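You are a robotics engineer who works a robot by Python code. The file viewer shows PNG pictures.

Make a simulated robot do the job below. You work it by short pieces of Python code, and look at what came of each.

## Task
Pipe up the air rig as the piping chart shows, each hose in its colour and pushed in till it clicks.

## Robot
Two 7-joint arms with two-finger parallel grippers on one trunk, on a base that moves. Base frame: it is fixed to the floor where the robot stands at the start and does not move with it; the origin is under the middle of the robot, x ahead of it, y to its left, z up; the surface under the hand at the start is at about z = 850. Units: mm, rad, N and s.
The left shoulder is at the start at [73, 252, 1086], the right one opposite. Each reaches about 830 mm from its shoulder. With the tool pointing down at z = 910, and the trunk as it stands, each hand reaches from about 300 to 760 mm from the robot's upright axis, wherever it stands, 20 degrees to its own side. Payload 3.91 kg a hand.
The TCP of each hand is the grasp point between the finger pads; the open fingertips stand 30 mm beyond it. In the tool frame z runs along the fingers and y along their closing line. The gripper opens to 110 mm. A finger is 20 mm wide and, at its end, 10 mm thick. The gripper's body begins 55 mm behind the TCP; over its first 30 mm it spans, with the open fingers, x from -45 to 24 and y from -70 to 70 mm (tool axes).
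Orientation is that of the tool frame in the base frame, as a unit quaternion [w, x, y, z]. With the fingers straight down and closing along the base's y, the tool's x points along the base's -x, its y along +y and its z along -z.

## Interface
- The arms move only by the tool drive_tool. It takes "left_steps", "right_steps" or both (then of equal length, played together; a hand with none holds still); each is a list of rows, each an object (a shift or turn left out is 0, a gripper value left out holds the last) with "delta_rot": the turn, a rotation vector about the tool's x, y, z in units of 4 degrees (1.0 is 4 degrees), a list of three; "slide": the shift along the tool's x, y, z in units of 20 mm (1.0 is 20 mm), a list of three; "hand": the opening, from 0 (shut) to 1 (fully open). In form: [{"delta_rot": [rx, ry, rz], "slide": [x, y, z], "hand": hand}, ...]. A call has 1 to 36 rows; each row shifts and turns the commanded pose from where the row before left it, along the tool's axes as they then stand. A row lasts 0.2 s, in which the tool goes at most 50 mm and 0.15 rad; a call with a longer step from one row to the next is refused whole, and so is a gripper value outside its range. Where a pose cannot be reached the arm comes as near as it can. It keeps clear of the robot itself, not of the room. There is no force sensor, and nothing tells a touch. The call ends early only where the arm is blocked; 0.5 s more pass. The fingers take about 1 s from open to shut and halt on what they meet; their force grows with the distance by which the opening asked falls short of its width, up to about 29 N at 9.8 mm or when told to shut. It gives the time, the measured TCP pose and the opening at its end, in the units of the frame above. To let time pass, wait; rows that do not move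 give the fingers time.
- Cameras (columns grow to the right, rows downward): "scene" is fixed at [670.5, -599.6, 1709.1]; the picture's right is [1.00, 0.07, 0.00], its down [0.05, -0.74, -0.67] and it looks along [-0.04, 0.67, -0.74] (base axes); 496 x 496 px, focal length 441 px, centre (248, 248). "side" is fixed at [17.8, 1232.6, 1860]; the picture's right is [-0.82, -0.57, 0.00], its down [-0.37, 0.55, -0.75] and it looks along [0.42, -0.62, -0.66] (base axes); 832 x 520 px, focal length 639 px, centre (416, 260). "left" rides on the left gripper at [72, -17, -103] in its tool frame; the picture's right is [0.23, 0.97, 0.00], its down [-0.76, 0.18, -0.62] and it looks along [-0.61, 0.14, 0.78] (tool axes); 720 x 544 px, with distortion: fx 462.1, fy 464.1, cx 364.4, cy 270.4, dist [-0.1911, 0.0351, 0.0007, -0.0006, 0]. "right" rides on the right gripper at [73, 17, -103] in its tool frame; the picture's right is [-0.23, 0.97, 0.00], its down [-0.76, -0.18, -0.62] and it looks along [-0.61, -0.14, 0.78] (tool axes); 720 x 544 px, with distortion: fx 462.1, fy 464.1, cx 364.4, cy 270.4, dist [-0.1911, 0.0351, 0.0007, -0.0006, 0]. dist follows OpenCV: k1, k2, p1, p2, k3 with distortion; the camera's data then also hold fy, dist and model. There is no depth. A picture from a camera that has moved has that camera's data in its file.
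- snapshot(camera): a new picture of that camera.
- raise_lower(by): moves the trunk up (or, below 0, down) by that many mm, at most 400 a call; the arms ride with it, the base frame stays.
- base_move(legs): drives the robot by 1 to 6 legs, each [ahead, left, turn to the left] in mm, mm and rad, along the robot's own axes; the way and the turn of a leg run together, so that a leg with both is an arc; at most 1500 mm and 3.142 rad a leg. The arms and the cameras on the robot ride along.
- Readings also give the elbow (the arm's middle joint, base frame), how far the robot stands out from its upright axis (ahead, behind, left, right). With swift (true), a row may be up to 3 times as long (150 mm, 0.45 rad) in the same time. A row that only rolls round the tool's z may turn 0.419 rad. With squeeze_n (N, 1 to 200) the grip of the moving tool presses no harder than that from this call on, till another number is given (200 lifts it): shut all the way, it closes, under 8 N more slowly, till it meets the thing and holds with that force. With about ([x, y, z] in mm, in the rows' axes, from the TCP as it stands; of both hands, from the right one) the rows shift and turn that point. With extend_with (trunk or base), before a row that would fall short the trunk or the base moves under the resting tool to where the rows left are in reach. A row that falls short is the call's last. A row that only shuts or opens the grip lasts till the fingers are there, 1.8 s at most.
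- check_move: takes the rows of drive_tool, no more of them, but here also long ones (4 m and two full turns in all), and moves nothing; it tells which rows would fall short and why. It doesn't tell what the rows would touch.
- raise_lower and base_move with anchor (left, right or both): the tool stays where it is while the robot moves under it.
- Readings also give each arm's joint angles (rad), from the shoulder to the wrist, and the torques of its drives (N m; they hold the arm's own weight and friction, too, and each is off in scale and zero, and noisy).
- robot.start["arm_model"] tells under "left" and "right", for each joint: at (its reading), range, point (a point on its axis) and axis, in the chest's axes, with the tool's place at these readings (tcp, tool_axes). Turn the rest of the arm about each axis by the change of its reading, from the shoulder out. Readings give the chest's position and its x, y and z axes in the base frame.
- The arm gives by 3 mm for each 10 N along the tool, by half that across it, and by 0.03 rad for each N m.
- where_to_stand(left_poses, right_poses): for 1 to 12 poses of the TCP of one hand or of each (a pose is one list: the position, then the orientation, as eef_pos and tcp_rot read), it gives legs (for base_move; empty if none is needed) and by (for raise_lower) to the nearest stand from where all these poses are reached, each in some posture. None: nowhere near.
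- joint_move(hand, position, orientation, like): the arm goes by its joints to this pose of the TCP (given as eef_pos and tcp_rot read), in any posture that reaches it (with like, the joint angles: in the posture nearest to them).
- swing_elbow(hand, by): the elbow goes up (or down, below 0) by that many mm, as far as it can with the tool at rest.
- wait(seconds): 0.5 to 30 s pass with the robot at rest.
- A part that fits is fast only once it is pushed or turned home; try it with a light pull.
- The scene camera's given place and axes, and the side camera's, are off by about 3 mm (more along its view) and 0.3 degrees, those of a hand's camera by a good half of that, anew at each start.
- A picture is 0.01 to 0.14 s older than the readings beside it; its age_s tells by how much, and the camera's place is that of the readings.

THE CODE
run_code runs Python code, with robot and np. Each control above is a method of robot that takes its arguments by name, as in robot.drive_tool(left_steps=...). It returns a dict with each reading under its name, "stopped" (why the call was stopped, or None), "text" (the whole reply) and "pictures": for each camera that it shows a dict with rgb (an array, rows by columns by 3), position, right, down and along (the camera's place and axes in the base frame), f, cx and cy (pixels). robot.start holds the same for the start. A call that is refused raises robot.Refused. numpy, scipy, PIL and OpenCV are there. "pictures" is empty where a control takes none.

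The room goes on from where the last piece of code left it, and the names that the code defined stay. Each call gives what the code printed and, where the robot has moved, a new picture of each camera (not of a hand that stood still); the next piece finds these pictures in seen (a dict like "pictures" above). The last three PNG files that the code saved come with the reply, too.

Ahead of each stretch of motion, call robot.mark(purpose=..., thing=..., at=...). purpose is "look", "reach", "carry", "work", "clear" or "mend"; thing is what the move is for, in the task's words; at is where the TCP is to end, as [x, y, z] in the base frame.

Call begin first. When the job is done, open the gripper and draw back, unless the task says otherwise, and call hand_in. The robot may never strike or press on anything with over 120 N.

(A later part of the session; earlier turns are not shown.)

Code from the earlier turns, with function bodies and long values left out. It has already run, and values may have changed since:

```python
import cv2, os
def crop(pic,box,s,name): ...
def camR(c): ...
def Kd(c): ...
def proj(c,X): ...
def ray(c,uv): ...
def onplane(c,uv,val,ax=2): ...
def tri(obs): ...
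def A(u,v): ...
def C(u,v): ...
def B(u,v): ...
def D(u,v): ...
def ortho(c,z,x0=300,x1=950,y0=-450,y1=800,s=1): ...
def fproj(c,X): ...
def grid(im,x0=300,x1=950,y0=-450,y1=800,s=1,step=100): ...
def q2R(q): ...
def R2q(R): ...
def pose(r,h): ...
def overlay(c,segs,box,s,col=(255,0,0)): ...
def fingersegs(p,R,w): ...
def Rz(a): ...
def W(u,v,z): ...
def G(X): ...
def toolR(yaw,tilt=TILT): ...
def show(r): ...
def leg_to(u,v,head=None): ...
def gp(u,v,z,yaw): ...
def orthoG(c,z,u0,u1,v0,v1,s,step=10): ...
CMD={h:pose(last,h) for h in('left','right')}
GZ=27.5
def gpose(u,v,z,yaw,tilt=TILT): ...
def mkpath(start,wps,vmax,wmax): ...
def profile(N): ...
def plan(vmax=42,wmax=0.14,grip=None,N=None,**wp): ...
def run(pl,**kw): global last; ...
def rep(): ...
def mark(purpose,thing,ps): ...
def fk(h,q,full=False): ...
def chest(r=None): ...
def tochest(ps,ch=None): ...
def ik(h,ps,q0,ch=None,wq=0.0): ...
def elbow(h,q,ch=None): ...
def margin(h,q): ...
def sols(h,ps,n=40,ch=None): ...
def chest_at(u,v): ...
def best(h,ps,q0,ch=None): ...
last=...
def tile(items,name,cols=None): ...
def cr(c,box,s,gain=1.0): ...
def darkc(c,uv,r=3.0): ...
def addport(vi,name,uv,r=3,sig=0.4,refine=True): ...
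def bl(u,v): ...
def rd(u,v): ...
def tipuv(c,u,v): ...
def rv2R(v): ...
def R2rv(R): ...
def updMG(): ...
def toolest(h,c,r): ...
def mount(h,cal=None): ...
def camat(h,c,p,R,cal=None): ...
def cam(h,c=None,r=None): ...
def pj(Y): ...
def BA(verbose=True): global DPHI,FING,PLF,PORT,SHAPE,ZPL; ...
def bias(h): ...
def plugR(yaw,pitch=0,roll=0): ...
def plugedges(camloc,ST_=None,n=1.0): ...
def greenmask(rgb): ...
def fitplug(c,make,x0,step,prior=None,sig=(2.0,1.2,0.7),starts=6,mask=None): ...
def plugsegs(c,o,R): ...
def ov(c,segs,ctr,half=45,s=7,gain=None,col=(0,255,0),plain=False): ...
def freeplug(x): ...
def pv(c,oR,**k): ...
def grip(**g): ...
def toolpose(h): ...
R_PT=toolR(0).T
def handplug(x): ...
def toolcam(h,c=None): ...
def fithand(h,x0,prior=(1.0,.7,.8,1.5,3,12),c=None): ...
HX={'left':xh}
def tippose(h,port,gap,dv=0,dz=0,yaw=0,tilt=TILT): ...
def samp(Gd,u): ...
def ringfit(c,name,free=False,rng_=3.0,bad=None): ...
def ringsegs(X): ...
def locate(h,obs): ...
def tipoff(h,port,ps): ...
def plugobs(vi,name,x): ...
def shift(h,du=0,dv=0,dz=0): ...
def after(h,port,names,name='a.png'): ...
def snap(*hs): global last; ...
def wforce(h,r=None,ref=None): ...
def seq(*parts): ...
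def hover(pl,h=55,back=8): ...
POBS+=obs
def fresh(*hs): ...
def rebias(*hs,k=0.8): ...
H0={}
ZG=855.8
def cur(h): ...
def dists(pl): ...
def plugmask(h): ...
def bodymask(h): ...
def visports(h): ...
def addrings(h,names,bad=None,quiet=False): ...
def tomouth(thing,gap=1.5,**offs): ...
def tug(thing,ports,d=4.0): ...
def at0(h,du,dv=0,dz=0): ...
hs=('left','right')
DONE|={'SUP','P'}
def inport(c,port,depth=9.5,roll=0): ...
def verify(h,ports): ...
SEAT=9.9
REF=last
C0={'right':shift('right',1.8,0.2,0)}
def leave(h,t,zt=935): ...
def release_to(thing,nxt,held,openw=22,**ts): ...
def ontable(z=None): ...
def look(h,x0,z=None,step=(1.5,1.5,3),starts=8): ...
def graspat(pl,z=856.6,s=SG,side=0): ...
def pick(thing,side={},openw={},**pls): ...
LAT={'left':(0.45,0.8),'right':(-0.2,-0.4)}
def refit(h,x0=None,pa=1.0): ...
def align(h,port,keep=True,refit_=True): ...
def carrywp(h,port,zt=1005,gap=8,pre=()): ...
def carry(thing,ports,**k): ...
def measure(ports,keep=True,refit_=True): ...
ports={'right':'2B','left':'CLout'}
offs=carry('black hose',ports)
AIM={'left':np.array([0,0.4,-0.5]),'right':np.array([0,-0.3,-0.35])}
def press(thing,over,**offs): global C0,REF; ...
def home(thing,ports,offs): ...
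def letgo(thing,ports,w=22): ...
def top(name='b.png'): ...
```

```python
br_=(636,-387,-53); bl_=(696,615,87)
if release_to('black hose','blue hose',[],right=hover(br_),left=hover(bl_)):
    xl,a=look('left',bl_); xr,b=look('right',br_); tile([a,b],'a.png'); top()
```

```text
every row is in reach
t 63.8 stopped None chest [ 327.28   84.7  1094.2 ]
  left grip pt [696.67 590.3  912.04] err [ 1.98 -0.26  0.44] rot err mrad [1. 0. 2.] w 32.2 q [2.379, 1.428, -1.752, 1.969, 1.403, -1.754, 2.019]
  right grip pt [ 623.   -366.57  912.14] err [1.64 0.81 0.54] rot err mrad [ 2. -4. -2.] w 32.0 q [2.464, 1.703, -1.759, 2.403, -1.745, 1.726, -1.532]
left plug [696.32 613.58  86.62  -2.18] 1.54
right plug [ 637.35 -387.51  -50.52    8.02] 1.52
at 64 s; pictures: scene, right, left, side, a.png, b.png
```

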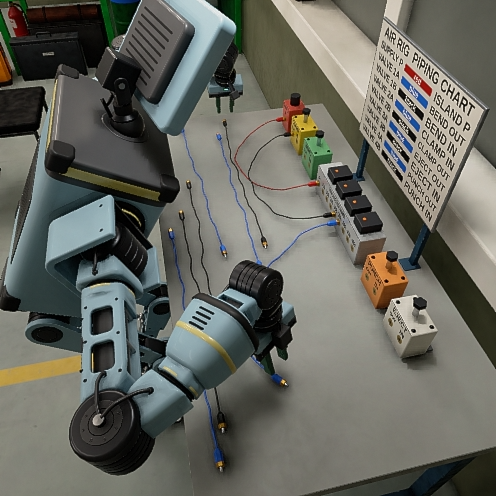

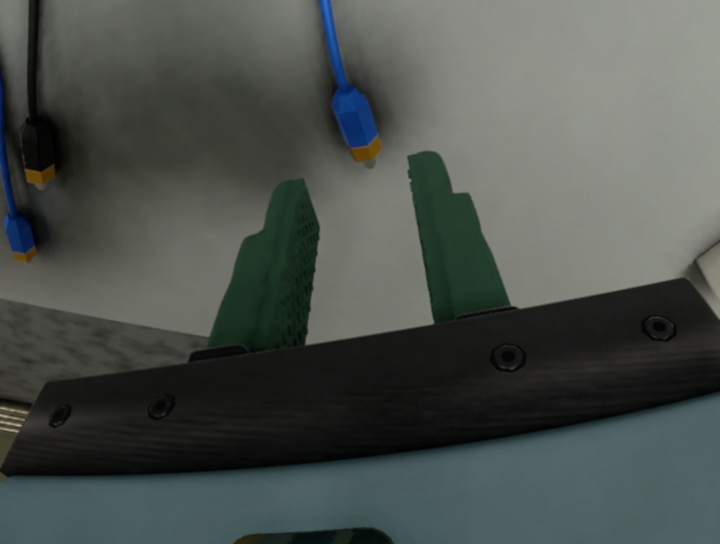

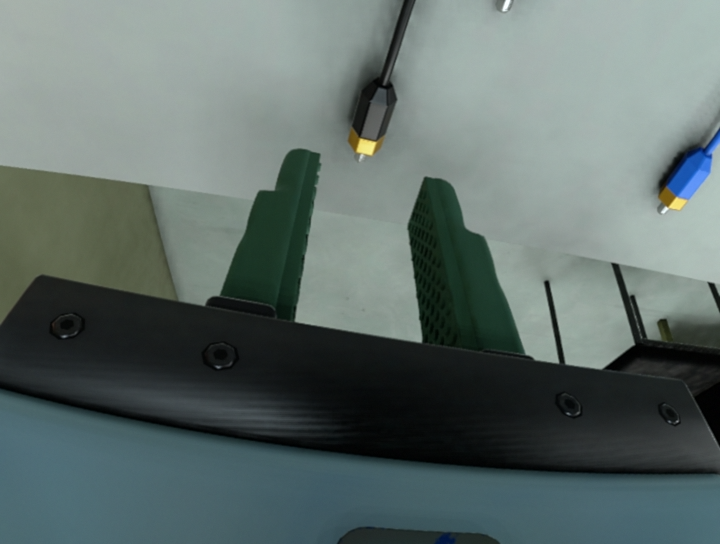

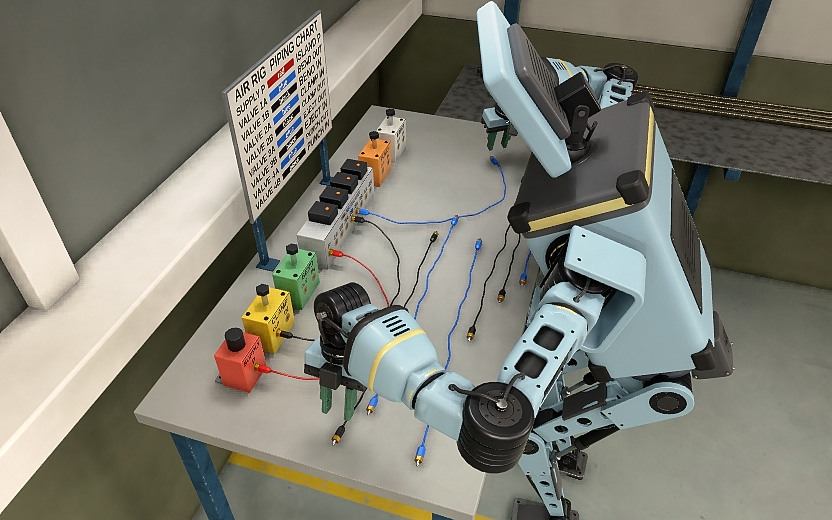

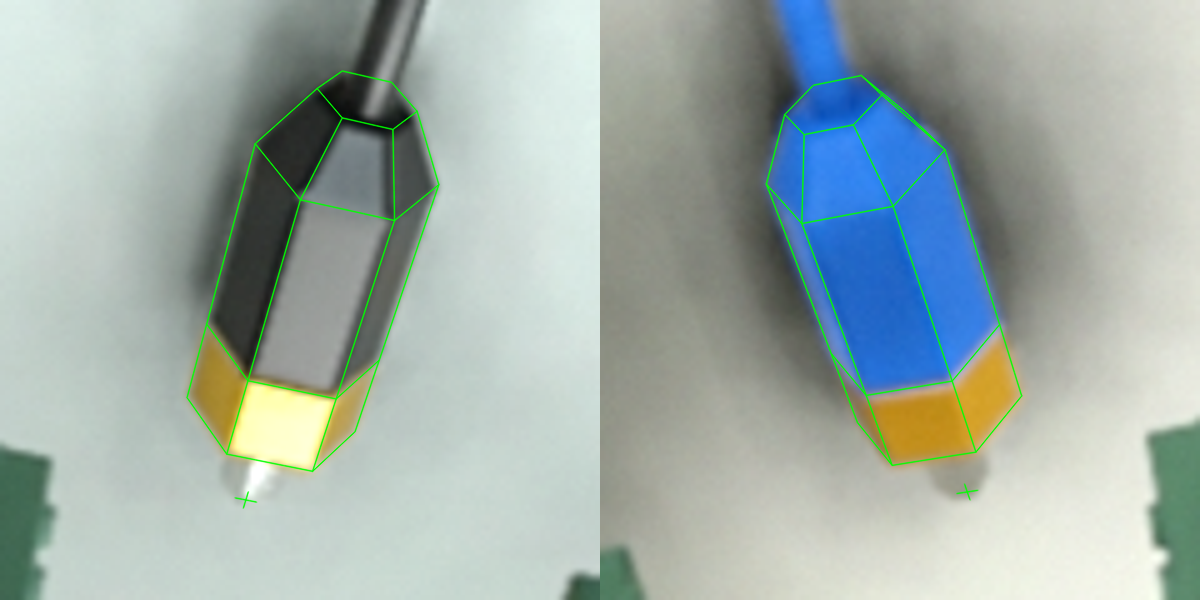

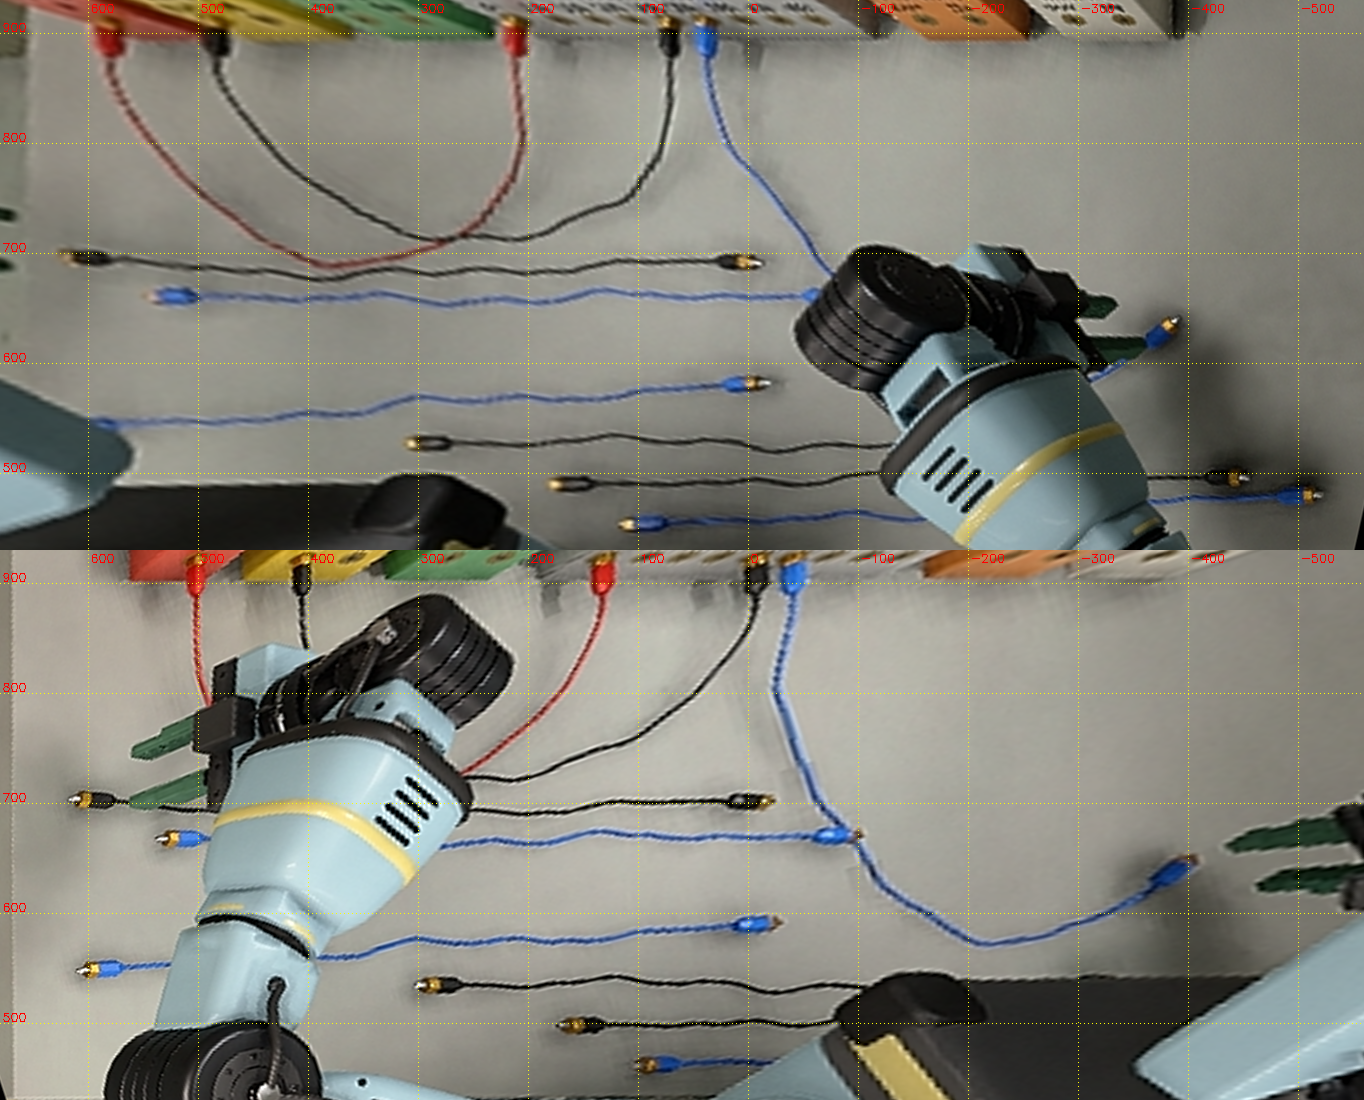

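```python
CMD['left']=(CMD['left'][0]+W(1.6,-0.5,0.2),CMD['left'][1]); CMD['right']=(CMD['right'][0]+W(1.2,0.9,0.4),CMD['right'][1])
def pick(thing,side={},openw={},**pls):
    wp={}
    for h,x in pls.items():
        t=graspat(x,ZG,side=side.get(h,0)); m=graspat(x,ZG+7)
        wp[h]=[(m[0]+[0,0,14],m[1]),m,t]
    pl=seq(dict(vmax=22,grip=openw or None,**wp),dict(**{h:[w[-1]] for h,w in wp.items()}),('grip',{h:0 for h in pls}))
    ck=robot.check_move(**pl[0])['text']; print(ck)
    if 'every row' not in ck: return False
    mark('reach',thing,pl[1][list(pls)[0]]); run(pl); fresh(*pls); ims=[]; ok=True
    for h,x in pls.items():
        p,R=toolpose(h); o,Rp=ontable()(x); x0=np.r_[R_PT.T@(R.T@(o-p)-[0,0,GZ]),0,0,0]; print(h,'expected in hand',x0)
        xh,s,tc=refit(h,x0,1.5); print(h,'in hand',xh,round(s,2)); HX[h]=xh; H0[h]=xh.copy(); ims.append(pv(tc,handplug(xh),half=55,s=5))
        ok&=12.5<last[h+'_gripper_width']<15 and abs(xh[0]-x0[0])<2 and xh[2]>-2.3
    tile(ims,'c.png'); return ok
if pick('blue hose',right=xr):
    a=cur('right'); pv_=PORT['EJout'][1]
    pl=plan(right=[gpose(a[0]+12,a[1]+2,a[2]+30,a[3]*.92),gpose(760,pv_-22,915,-18),gpose(840,pv_,895,0),tippose('right','EJout',8)],vmax=42)
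    ck=robot.check_move(**pl[0])['text']; print(ck)
    if 'every row' in ck:
        mark('carry','blue hose',pl[1]['right']); run(pl); fresh('right'); ports={'right':'EJout'}; offs=measure(ports)
```

```text
every row is in reach
t 65.5 stopped None chest [ 327.47   84.64 1094.2 ]
  left grip pt [696.88 590.07 912.05] err [ 0.61 -0.04  0.24] rot err mrad [3. 2. 0.] w 32.2 q [2.379, 1.426, -1.751, 1.969, 1.403, -1.754, 2.018]
  right grip pt [ 627.76 -375.68  856.36] err [ 0.88 -0.83  0.54] rot err mrad [-2. -2. -6.] w 14.2 q [2.337, 1.721, -1.85, 2.382, -1.897, 1.555, -1.573]
right expected in hand [15.58  0.21  0.66  0.    0.    0.  ]
right in hand [15.97 -0.23  0.54 -0.38 -0.95  7.56] 1.19
every row is in reach
t 68.0 stopped None chest [ 328.52   84.33 1093.3 ]
  left grip pt [696.78 590.09 912.15] err [ 0.51 -0.01  0.34] rot err mrad [3. 2. 0.] w 32.2 q [2.37, 1.428, -1.735, 1.969, 1.403, -1.759, 2.016]
  right grip pt [ 861.16 -315.29  890.18] err [-0.91 -1.36  1.16] rot err mrad [-1. -6. -4.] w 14.1 q [2.354, 1.094, -1.852, 1.646, -1.609, 1.274, -2.567]
right in hand [16.27  0.06  0.22 -0.2  -1.74 10.28] at grasp [15.97 -0.23  0.54 -0.38 -0.95  7.56] 1.17
  right rings: PUin[-0.7 -0.9] q1.8 v1.0/1.0; EJout[-1.1 -0.7] q2.0 v0.3/0.4; EJin[-1.1 -0.6] q2.0 v0.0/0.3 SKIP
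 locate [0.33 0.86 0.49] [ 0.72 -0.07  0.07] res 0.32
right EJout tip offset (u,v,z) [-8.36 -0.84  0.76] yaw -0.4 pitch -1.4
  tool-cmd [-0.78 -1.02  1.05]
at 68 s; pictures: scene, right, side, c.png, a.png
```

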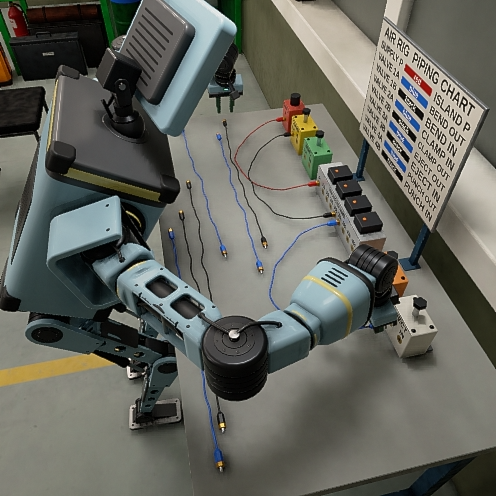

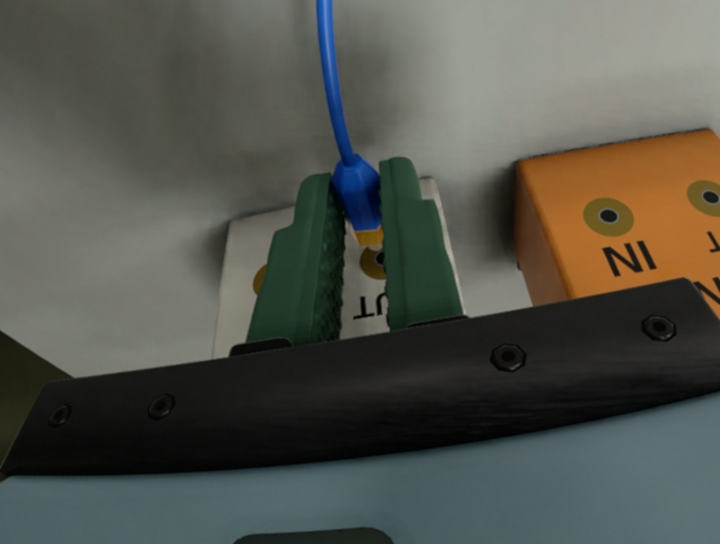

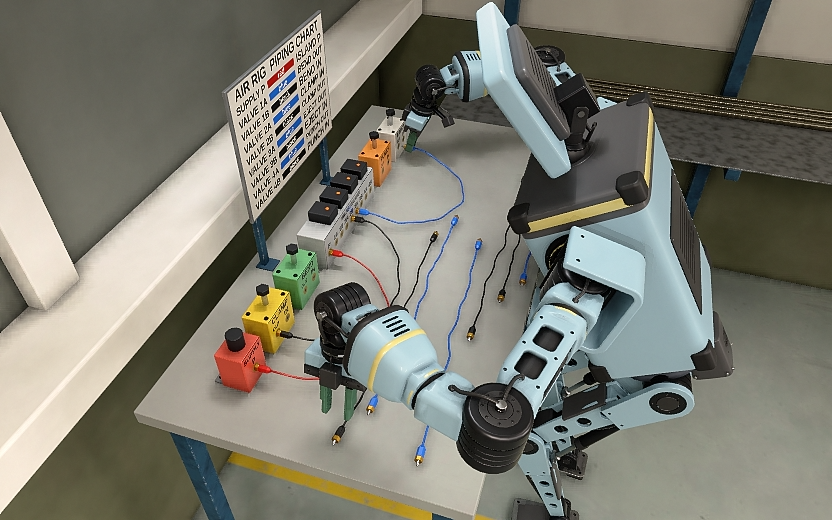

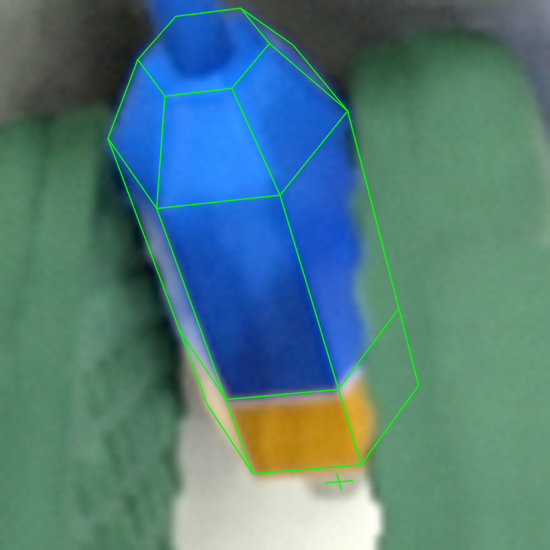

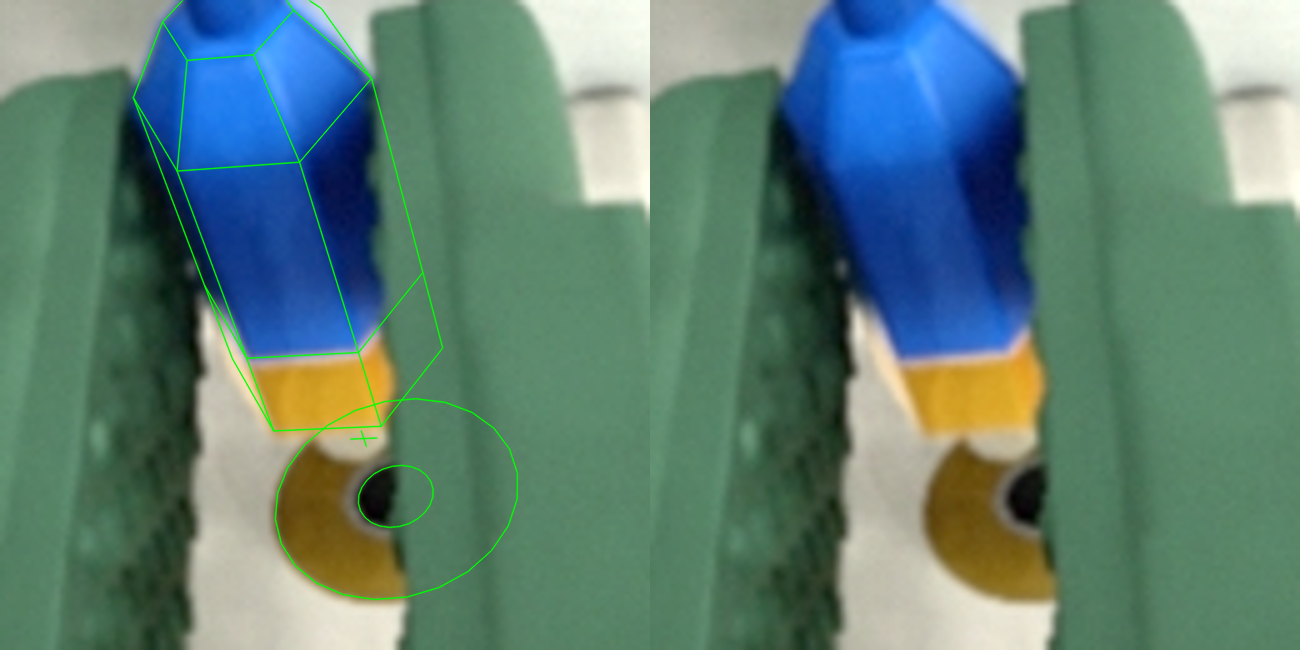

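```python
AIM={'left':np.array([0,0.45,-0.6]),'right':np.array([0,-0.3,-0.6])}
TUG={'left':3.2,'right':3.2}
def tug(thing,ports):
    wp={}
    for h in ports:
        du=G(toolpose(h)[0]-CMD[h][0])[0]; wp[h]=[shift(h,du-TUG[h])]
    pl=plan(vmax=7,**wp); mark('work',thing,C0[list(ports)[0]]); run(pl); fresh(*ports)
    print('force',{h:round(wforce(h,last,REF),1) for h in ports}); return measure(ports,False,False)
def home(thing,ports,offs,w=22):
    press(thing,10.5 if len(ports)==2 else 8.5,**offs); o=measure(ports,False)
    if not all(v[0]>9.2 for v in o.values()): print('NOT HOME'); return False
    o2=tug(thing,ports); os.replace('a.png','b.png')
    if not all(o2[h][0]>max(9.0,o[h][0]-0.9) for h in o): print('GAVE WAY'); return False
    letgo(thing,ports,w); return True
ok=home('blue hose',ports,offs)
```

```text
t 69.8 stopped None chest [ 326.99   84.78 1093.5 ]
  left grip pt [694.96 590.44 912.35] err [-1.46  0.36  0.54] rot err mrad [ 2. -4. -1.] w 32.2 q [2.37, 1.428, -1.735, 1.969, 1.403, -1.759, 2.016]
  right grip pt [ 880.45 -314.27  889.02] err [-7.77 -0.86  1.52] rot err mrad [-2. 17. -5.] w 14.1 q [2.33, 1.023, -1.84, 1.531, -1.576, 1.285, -2.618]
force {'right': 19.2}
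right in hand [16.42 -0.25  0.57 -0.55 -0.82  7.64] at grasp [15.97 -0.23  0.54 -0.38 -0.95  7.56] 1.22
  right rings: PUin[-0.6  0.9] q1.8 v1.0/1.0; EJout[0.3 1.5] q1.5 v0.0/0.2 SKIP; EJin[-0.2  0.8] q2.4 v1.0/0.7
 locate [-0.3   0.34 -0.5 ] [-0.28  0.1   0.45] res 0.15
right EJout tip offset (u,v,z) [ 9.9   0.12 -0.21] yaw -0.8 pitch -1.8
  tool-cmd [-8.85 -0.18  1.68]
t 70.6 stopped None chest [ 329.43   83.86 1092.5 ]
  left grip pt [697.31 590.47 911.66] err [ 1.04  0.36 -0.16] rot err mrad [ 3.  2. -1.] w 32.2 q [2.37, 1.428, -1.735, 1.969, 1.403, -1.759, 2.016]
  right grip pt [ 880.02 -314.25  888.61] err [ 2.84 -0.84  0.92] rot err mrad [-2. -9. -6.] w 14.1 q [2.332, 1.051, -1.836, 1.576, -1.604, 1.265, -2.592]
force {'right': -3.3}
  right rings: PUin[-1.   0.7] q1.8 v1.0/1.0; EJout[0.2 1.3] q1.5 v0.0/0.2 SKIP; EJin[-0.2  0.5] q2.4 v1.0/0.7
 locate [-0.64  0.48  0.02] [-0.49  0.01  0.91] res 0.31
right EJout tip offset (u,v,z) [ 9.94  0.1  -0.12] yaw -0.8 pitch -0.2
  tool-cmd [ 2.22 -0.18  0.85]
t 71.2 stopped None chest [ 327.97   83.87 1094.  ]
  left grip pt [696.82 590.19 911.86] err [0.54 0.09 0.04] rot err mrad [ 3.  2. -1.] w 32.2 q [2.37, 1.428, -1.735, 1.969, 1.403, -1.759, 2.016]
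  right grip pt [ 876.71 -314.46  888.35] err [-0.25 -1.08  0.72] rot err mrad [-1. -1. -6.] w 22.0 q [2.332, 1.051, -1.836, 1.574, -1.597, 1.271, -2.597]
 locate [-0.33  0.7   0.07] [0.19 0.12 0.43] res 0.23
EJout depth,v,z,yaw,pitch,roll [10.2   0.25 -0.02 -0.12  0.34  6.45] 1.51
at 71 s; pictures: scene, right, side, b.png, a.png
```

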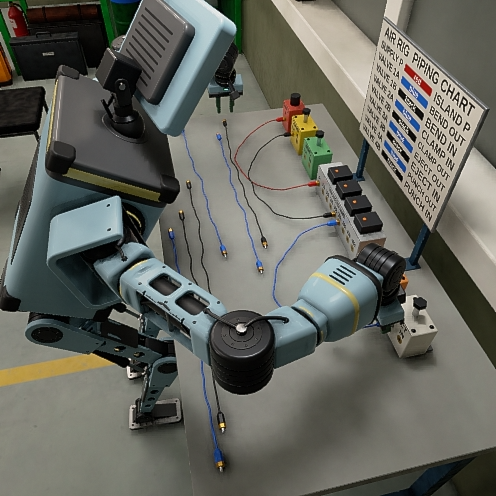

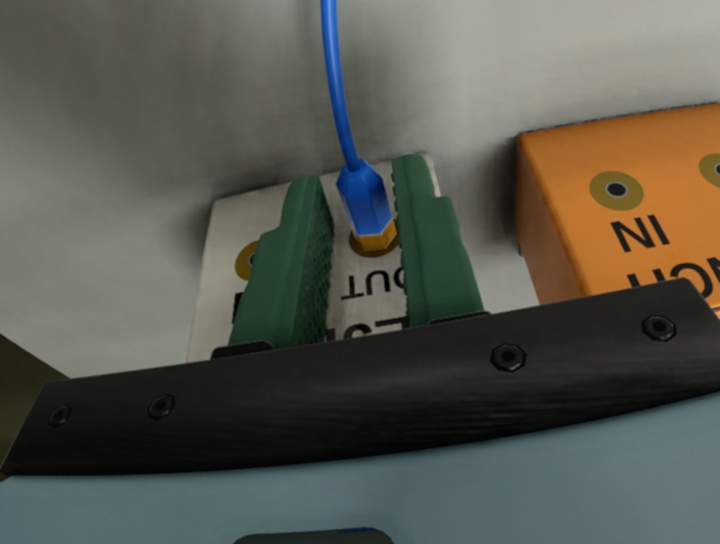

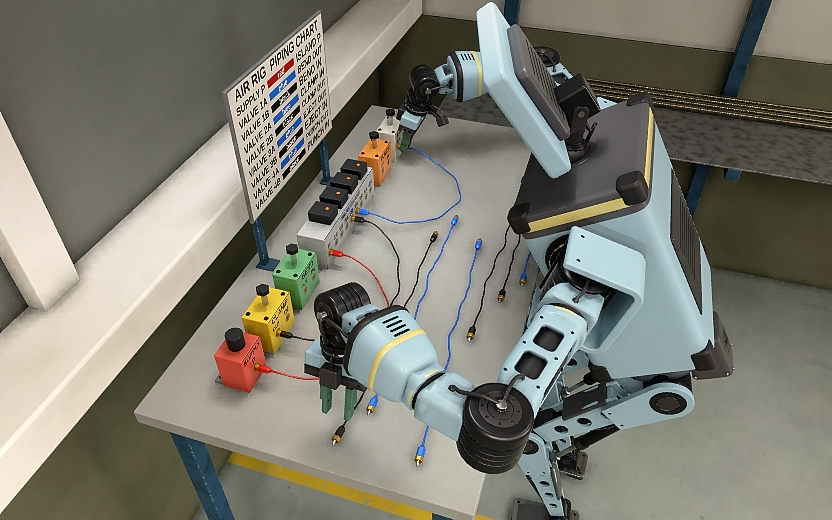

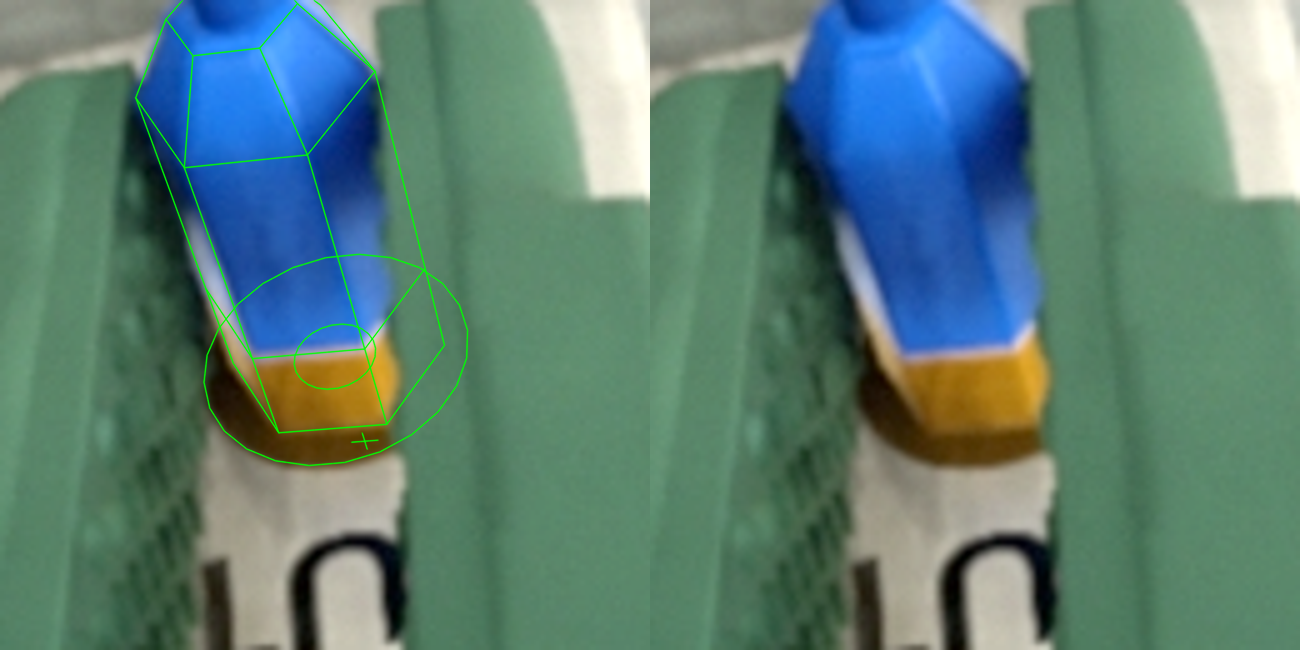

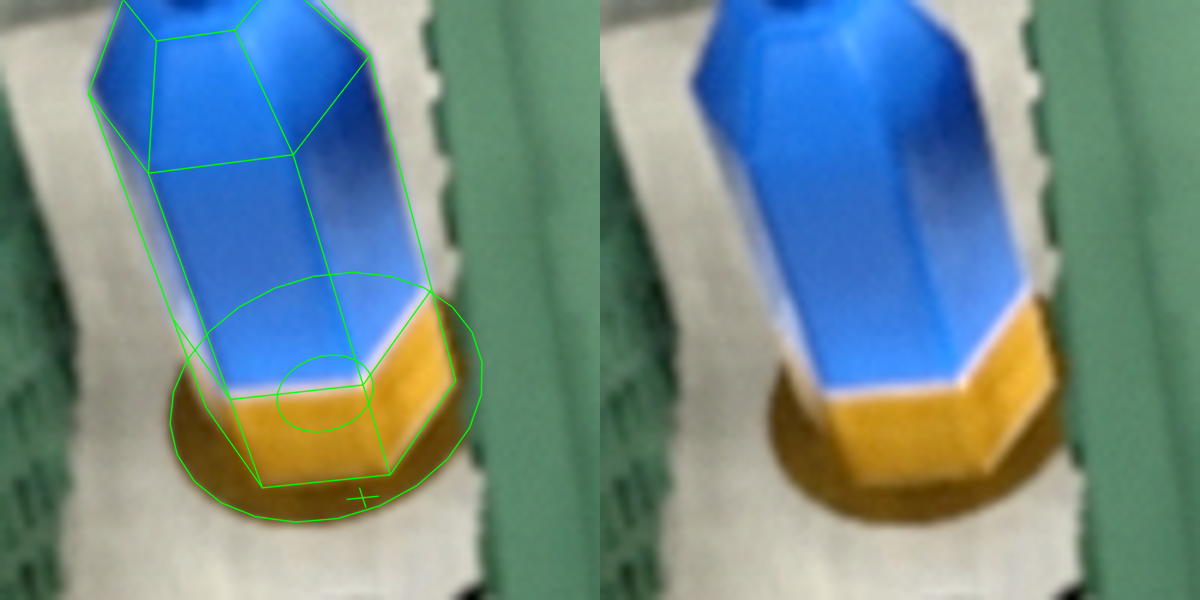

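```python
def leave(h,t,zt=935):
    a=cur(h); b=G(t[0]+t[1]@[0,0,GZ]); d=G(t[1]@R_PT[:,0]); yaw=np.degrees(np.arctan2(d[1],d[0])); wp=[]
    if a[0]<850: return [t]
    if a[2]<910: wp.append(gpose(a[0]-9,a[1],a[2]+30,a[3]))
    wp+=[gpose(min(815,a[0]+(b[0]-a[0])*.45),a[1]+(b[1]-a[1])*.3,zt,yaw*.3),t]
    return wp
bl_=(660.8,533.7,90); br_=(661,-84,-90)
if release_to('blue hose','blue hose',[],right=hover(br_),left=hover(bl_)):
    xl,a=look('left',bl_); xr,b=look('right',br_); tile([a,b],'a.png')
```

```text
every row is in reach
t 74.5 stopped None chest [ 328.78   85.19 1094.1 ]
  left grip pt [661.14 508.9  910.49] err [ 0.23 -0.48 -1.16] rot err mrad [ 7. -4.  2.] w 32.2 q [2.34, 1.375, -1.698, 2.222, 1.478, -1.817, 2.377]
  right grip pt [659.32 -58.08 910.64] err [-1.78  1.45 -0.96] rot err mrad [-1. -4. -1.] w 31.8 q [2.445, 0.525, -1.799, 2.164, -1.354, 1.628, 0.026]
left plug [661.75 534.36  90.24  -2.95] 1.68
right plug [660.78 -85.32 -89.59  -0.47] 1.47
at 74 s; pictures: scene, right, left, side, a.png
```

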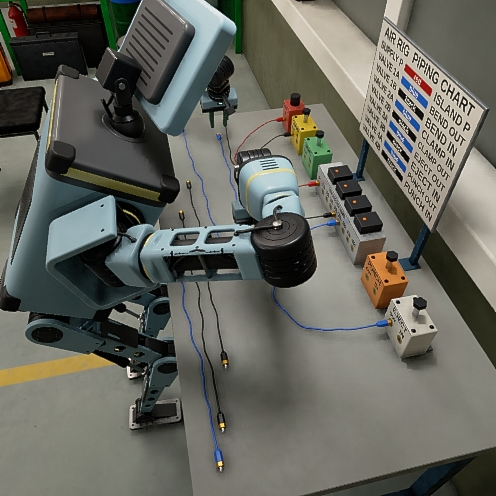

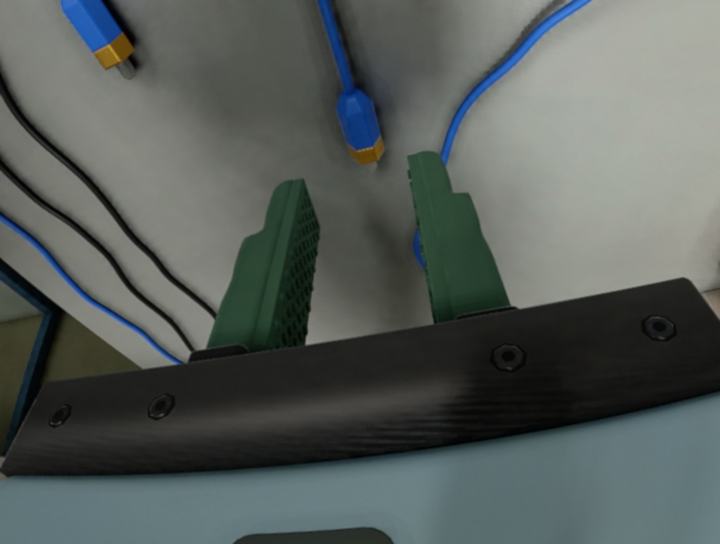

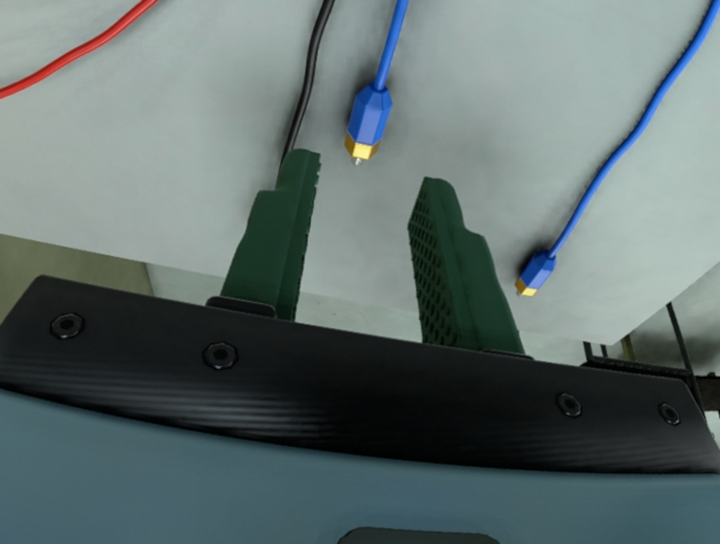

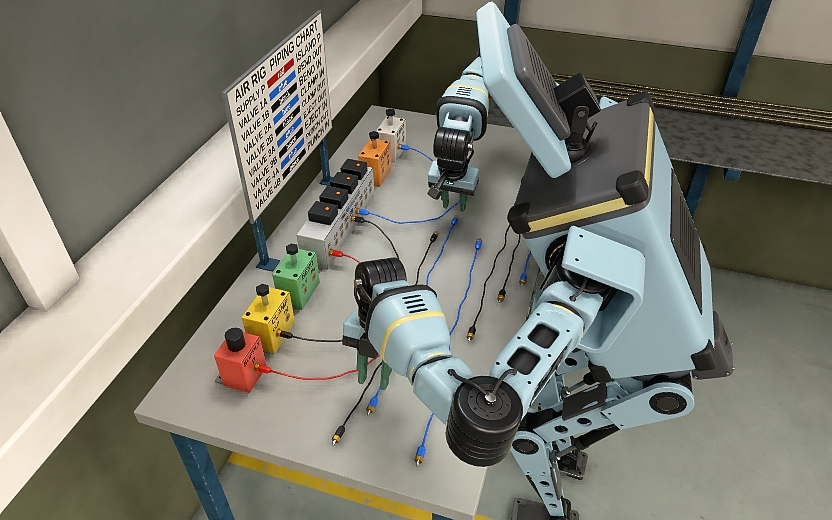

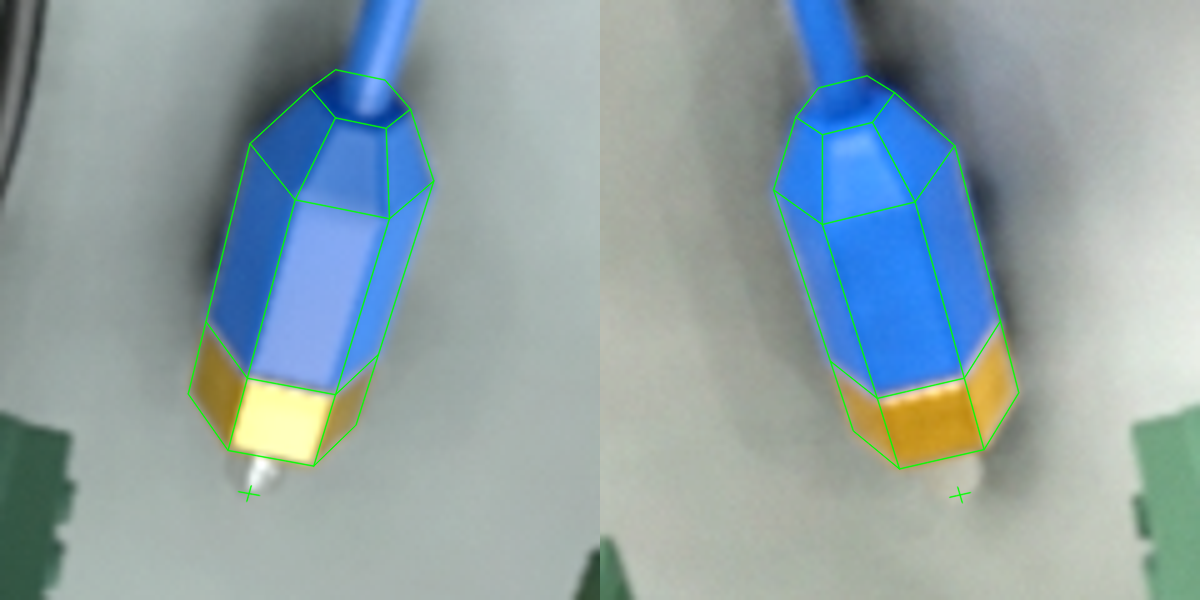

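```python
if pick('blue hose',openw={'left':26,'right':27},left=xl,right=xr):
    ports={'right':'2A','left':'CLin'}; offs=carry('blue hose',ports,zt=1005)
```

```text
every row is in reach
t 76.3 stopped None chest [ 328.17   85.27 1097.5 ]
  left grip pt [660.9  518.4  855.18] err [-0.94  0.38 -0.66] rot err mrad [ 6. -0. -2.] w 13.9 q [2.22, 1.393, -1.77, 2.206, 1.347, -1.679, 2.372]
  right grip pt [660.6  -68.35 856.24] err [-0.14  0.5   0.44] rot err mrad [-1. -3. -1.] w 13.8 q [2.346, 0.532, -1.894, 2.183, -1.504, 1.553, 0.042]
left expected in hand [15.4   0.06  1.97  0.    0.    0.  ]
left in hand [15.71  0.45  1.84  0.8  -0.87 -2.91] 1.36
right expected in hand [16.96 -0.03  0.9   0.    0.    0.  ]
right in hand [17.12 -0.29  0.8  -0.36 -0.93  0.99] 1.23
rows 15 max dist 583.0 min 320.0
every row is in reach
t 79.8 stopped None chest [ 329.03   84.28 1094.9 ]
  left grip pt [862.34 389.02 886.95] err [ 0.21 -2.25 -0.72] rot err mrad [ 5. -2.  1.] w 13.9 q [2.224, 0.913, -1.691, 1.716, 1.44, -1.349, 0.812]
  right grip pt [860.36  71.35 890.25] err [-0.39  0.42  1.53] rot err mrad [-1. -1. -6.] w 13.8 q [2.258, 0.222, -1.73, 1.468, -1.665, 1.382, -1.864]
right in hand [17.37 -0.14  0.59 -0.54 -1.38  2.05] at grasp [17.12 -0.29  0.8  -0.36 -0.93  0.99] 1.06
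  right rings: 1A[ 0.4 -0.2] q2.0 v1.0/1.0; 1B[ 0.2 -0.2] q2.4 v1.0/0.8; 2A[-0.1 -0.2] q2.0 v0.3/0.4; 3B[-0.8 -0.4] q2.1 v1.0/1.0; 4A[-1.1 -0.4] q1.9 v1.0/1.0; 4B[-1.5 -0.5] q1.8 v1.0/1.0
 locate [ 0.93 -0.15 -0.48] [-0.15 -0.1   1.29] res 0.25
right 2A tip offset (u,v,z) [-6.55  0.04  0.78] yaw -0.8 pitch -1.4
  tool-cmd [1.2  0.09 1.07]
left in hand [16.    0.41  1.6   0.84 -1.15 -2.75] at grasp [15.71  0.45  1.84  0.8  -0.87 -2.91] 1.16
  left rings: CLin[0.2 0.9] q2.1 v0.6/0.5; BEout[0.3 0.9] q2.2 v1.0/1.0; BEin[0.3 0.8] q2.1 v1.0/0.7
 locate [-0.22 -0.16 -0.65] [-0.04  0.29  0.08] res 0.31
left CLin tip offset (u,v,z) [-8.05 -1.74 -1.94] yaw 0.9 pitch -1.0
  tool-cmd [-0.41 -1.88 -1.75]
at 80 s; pictures: scene, right, left, side, c.png, a.png
```

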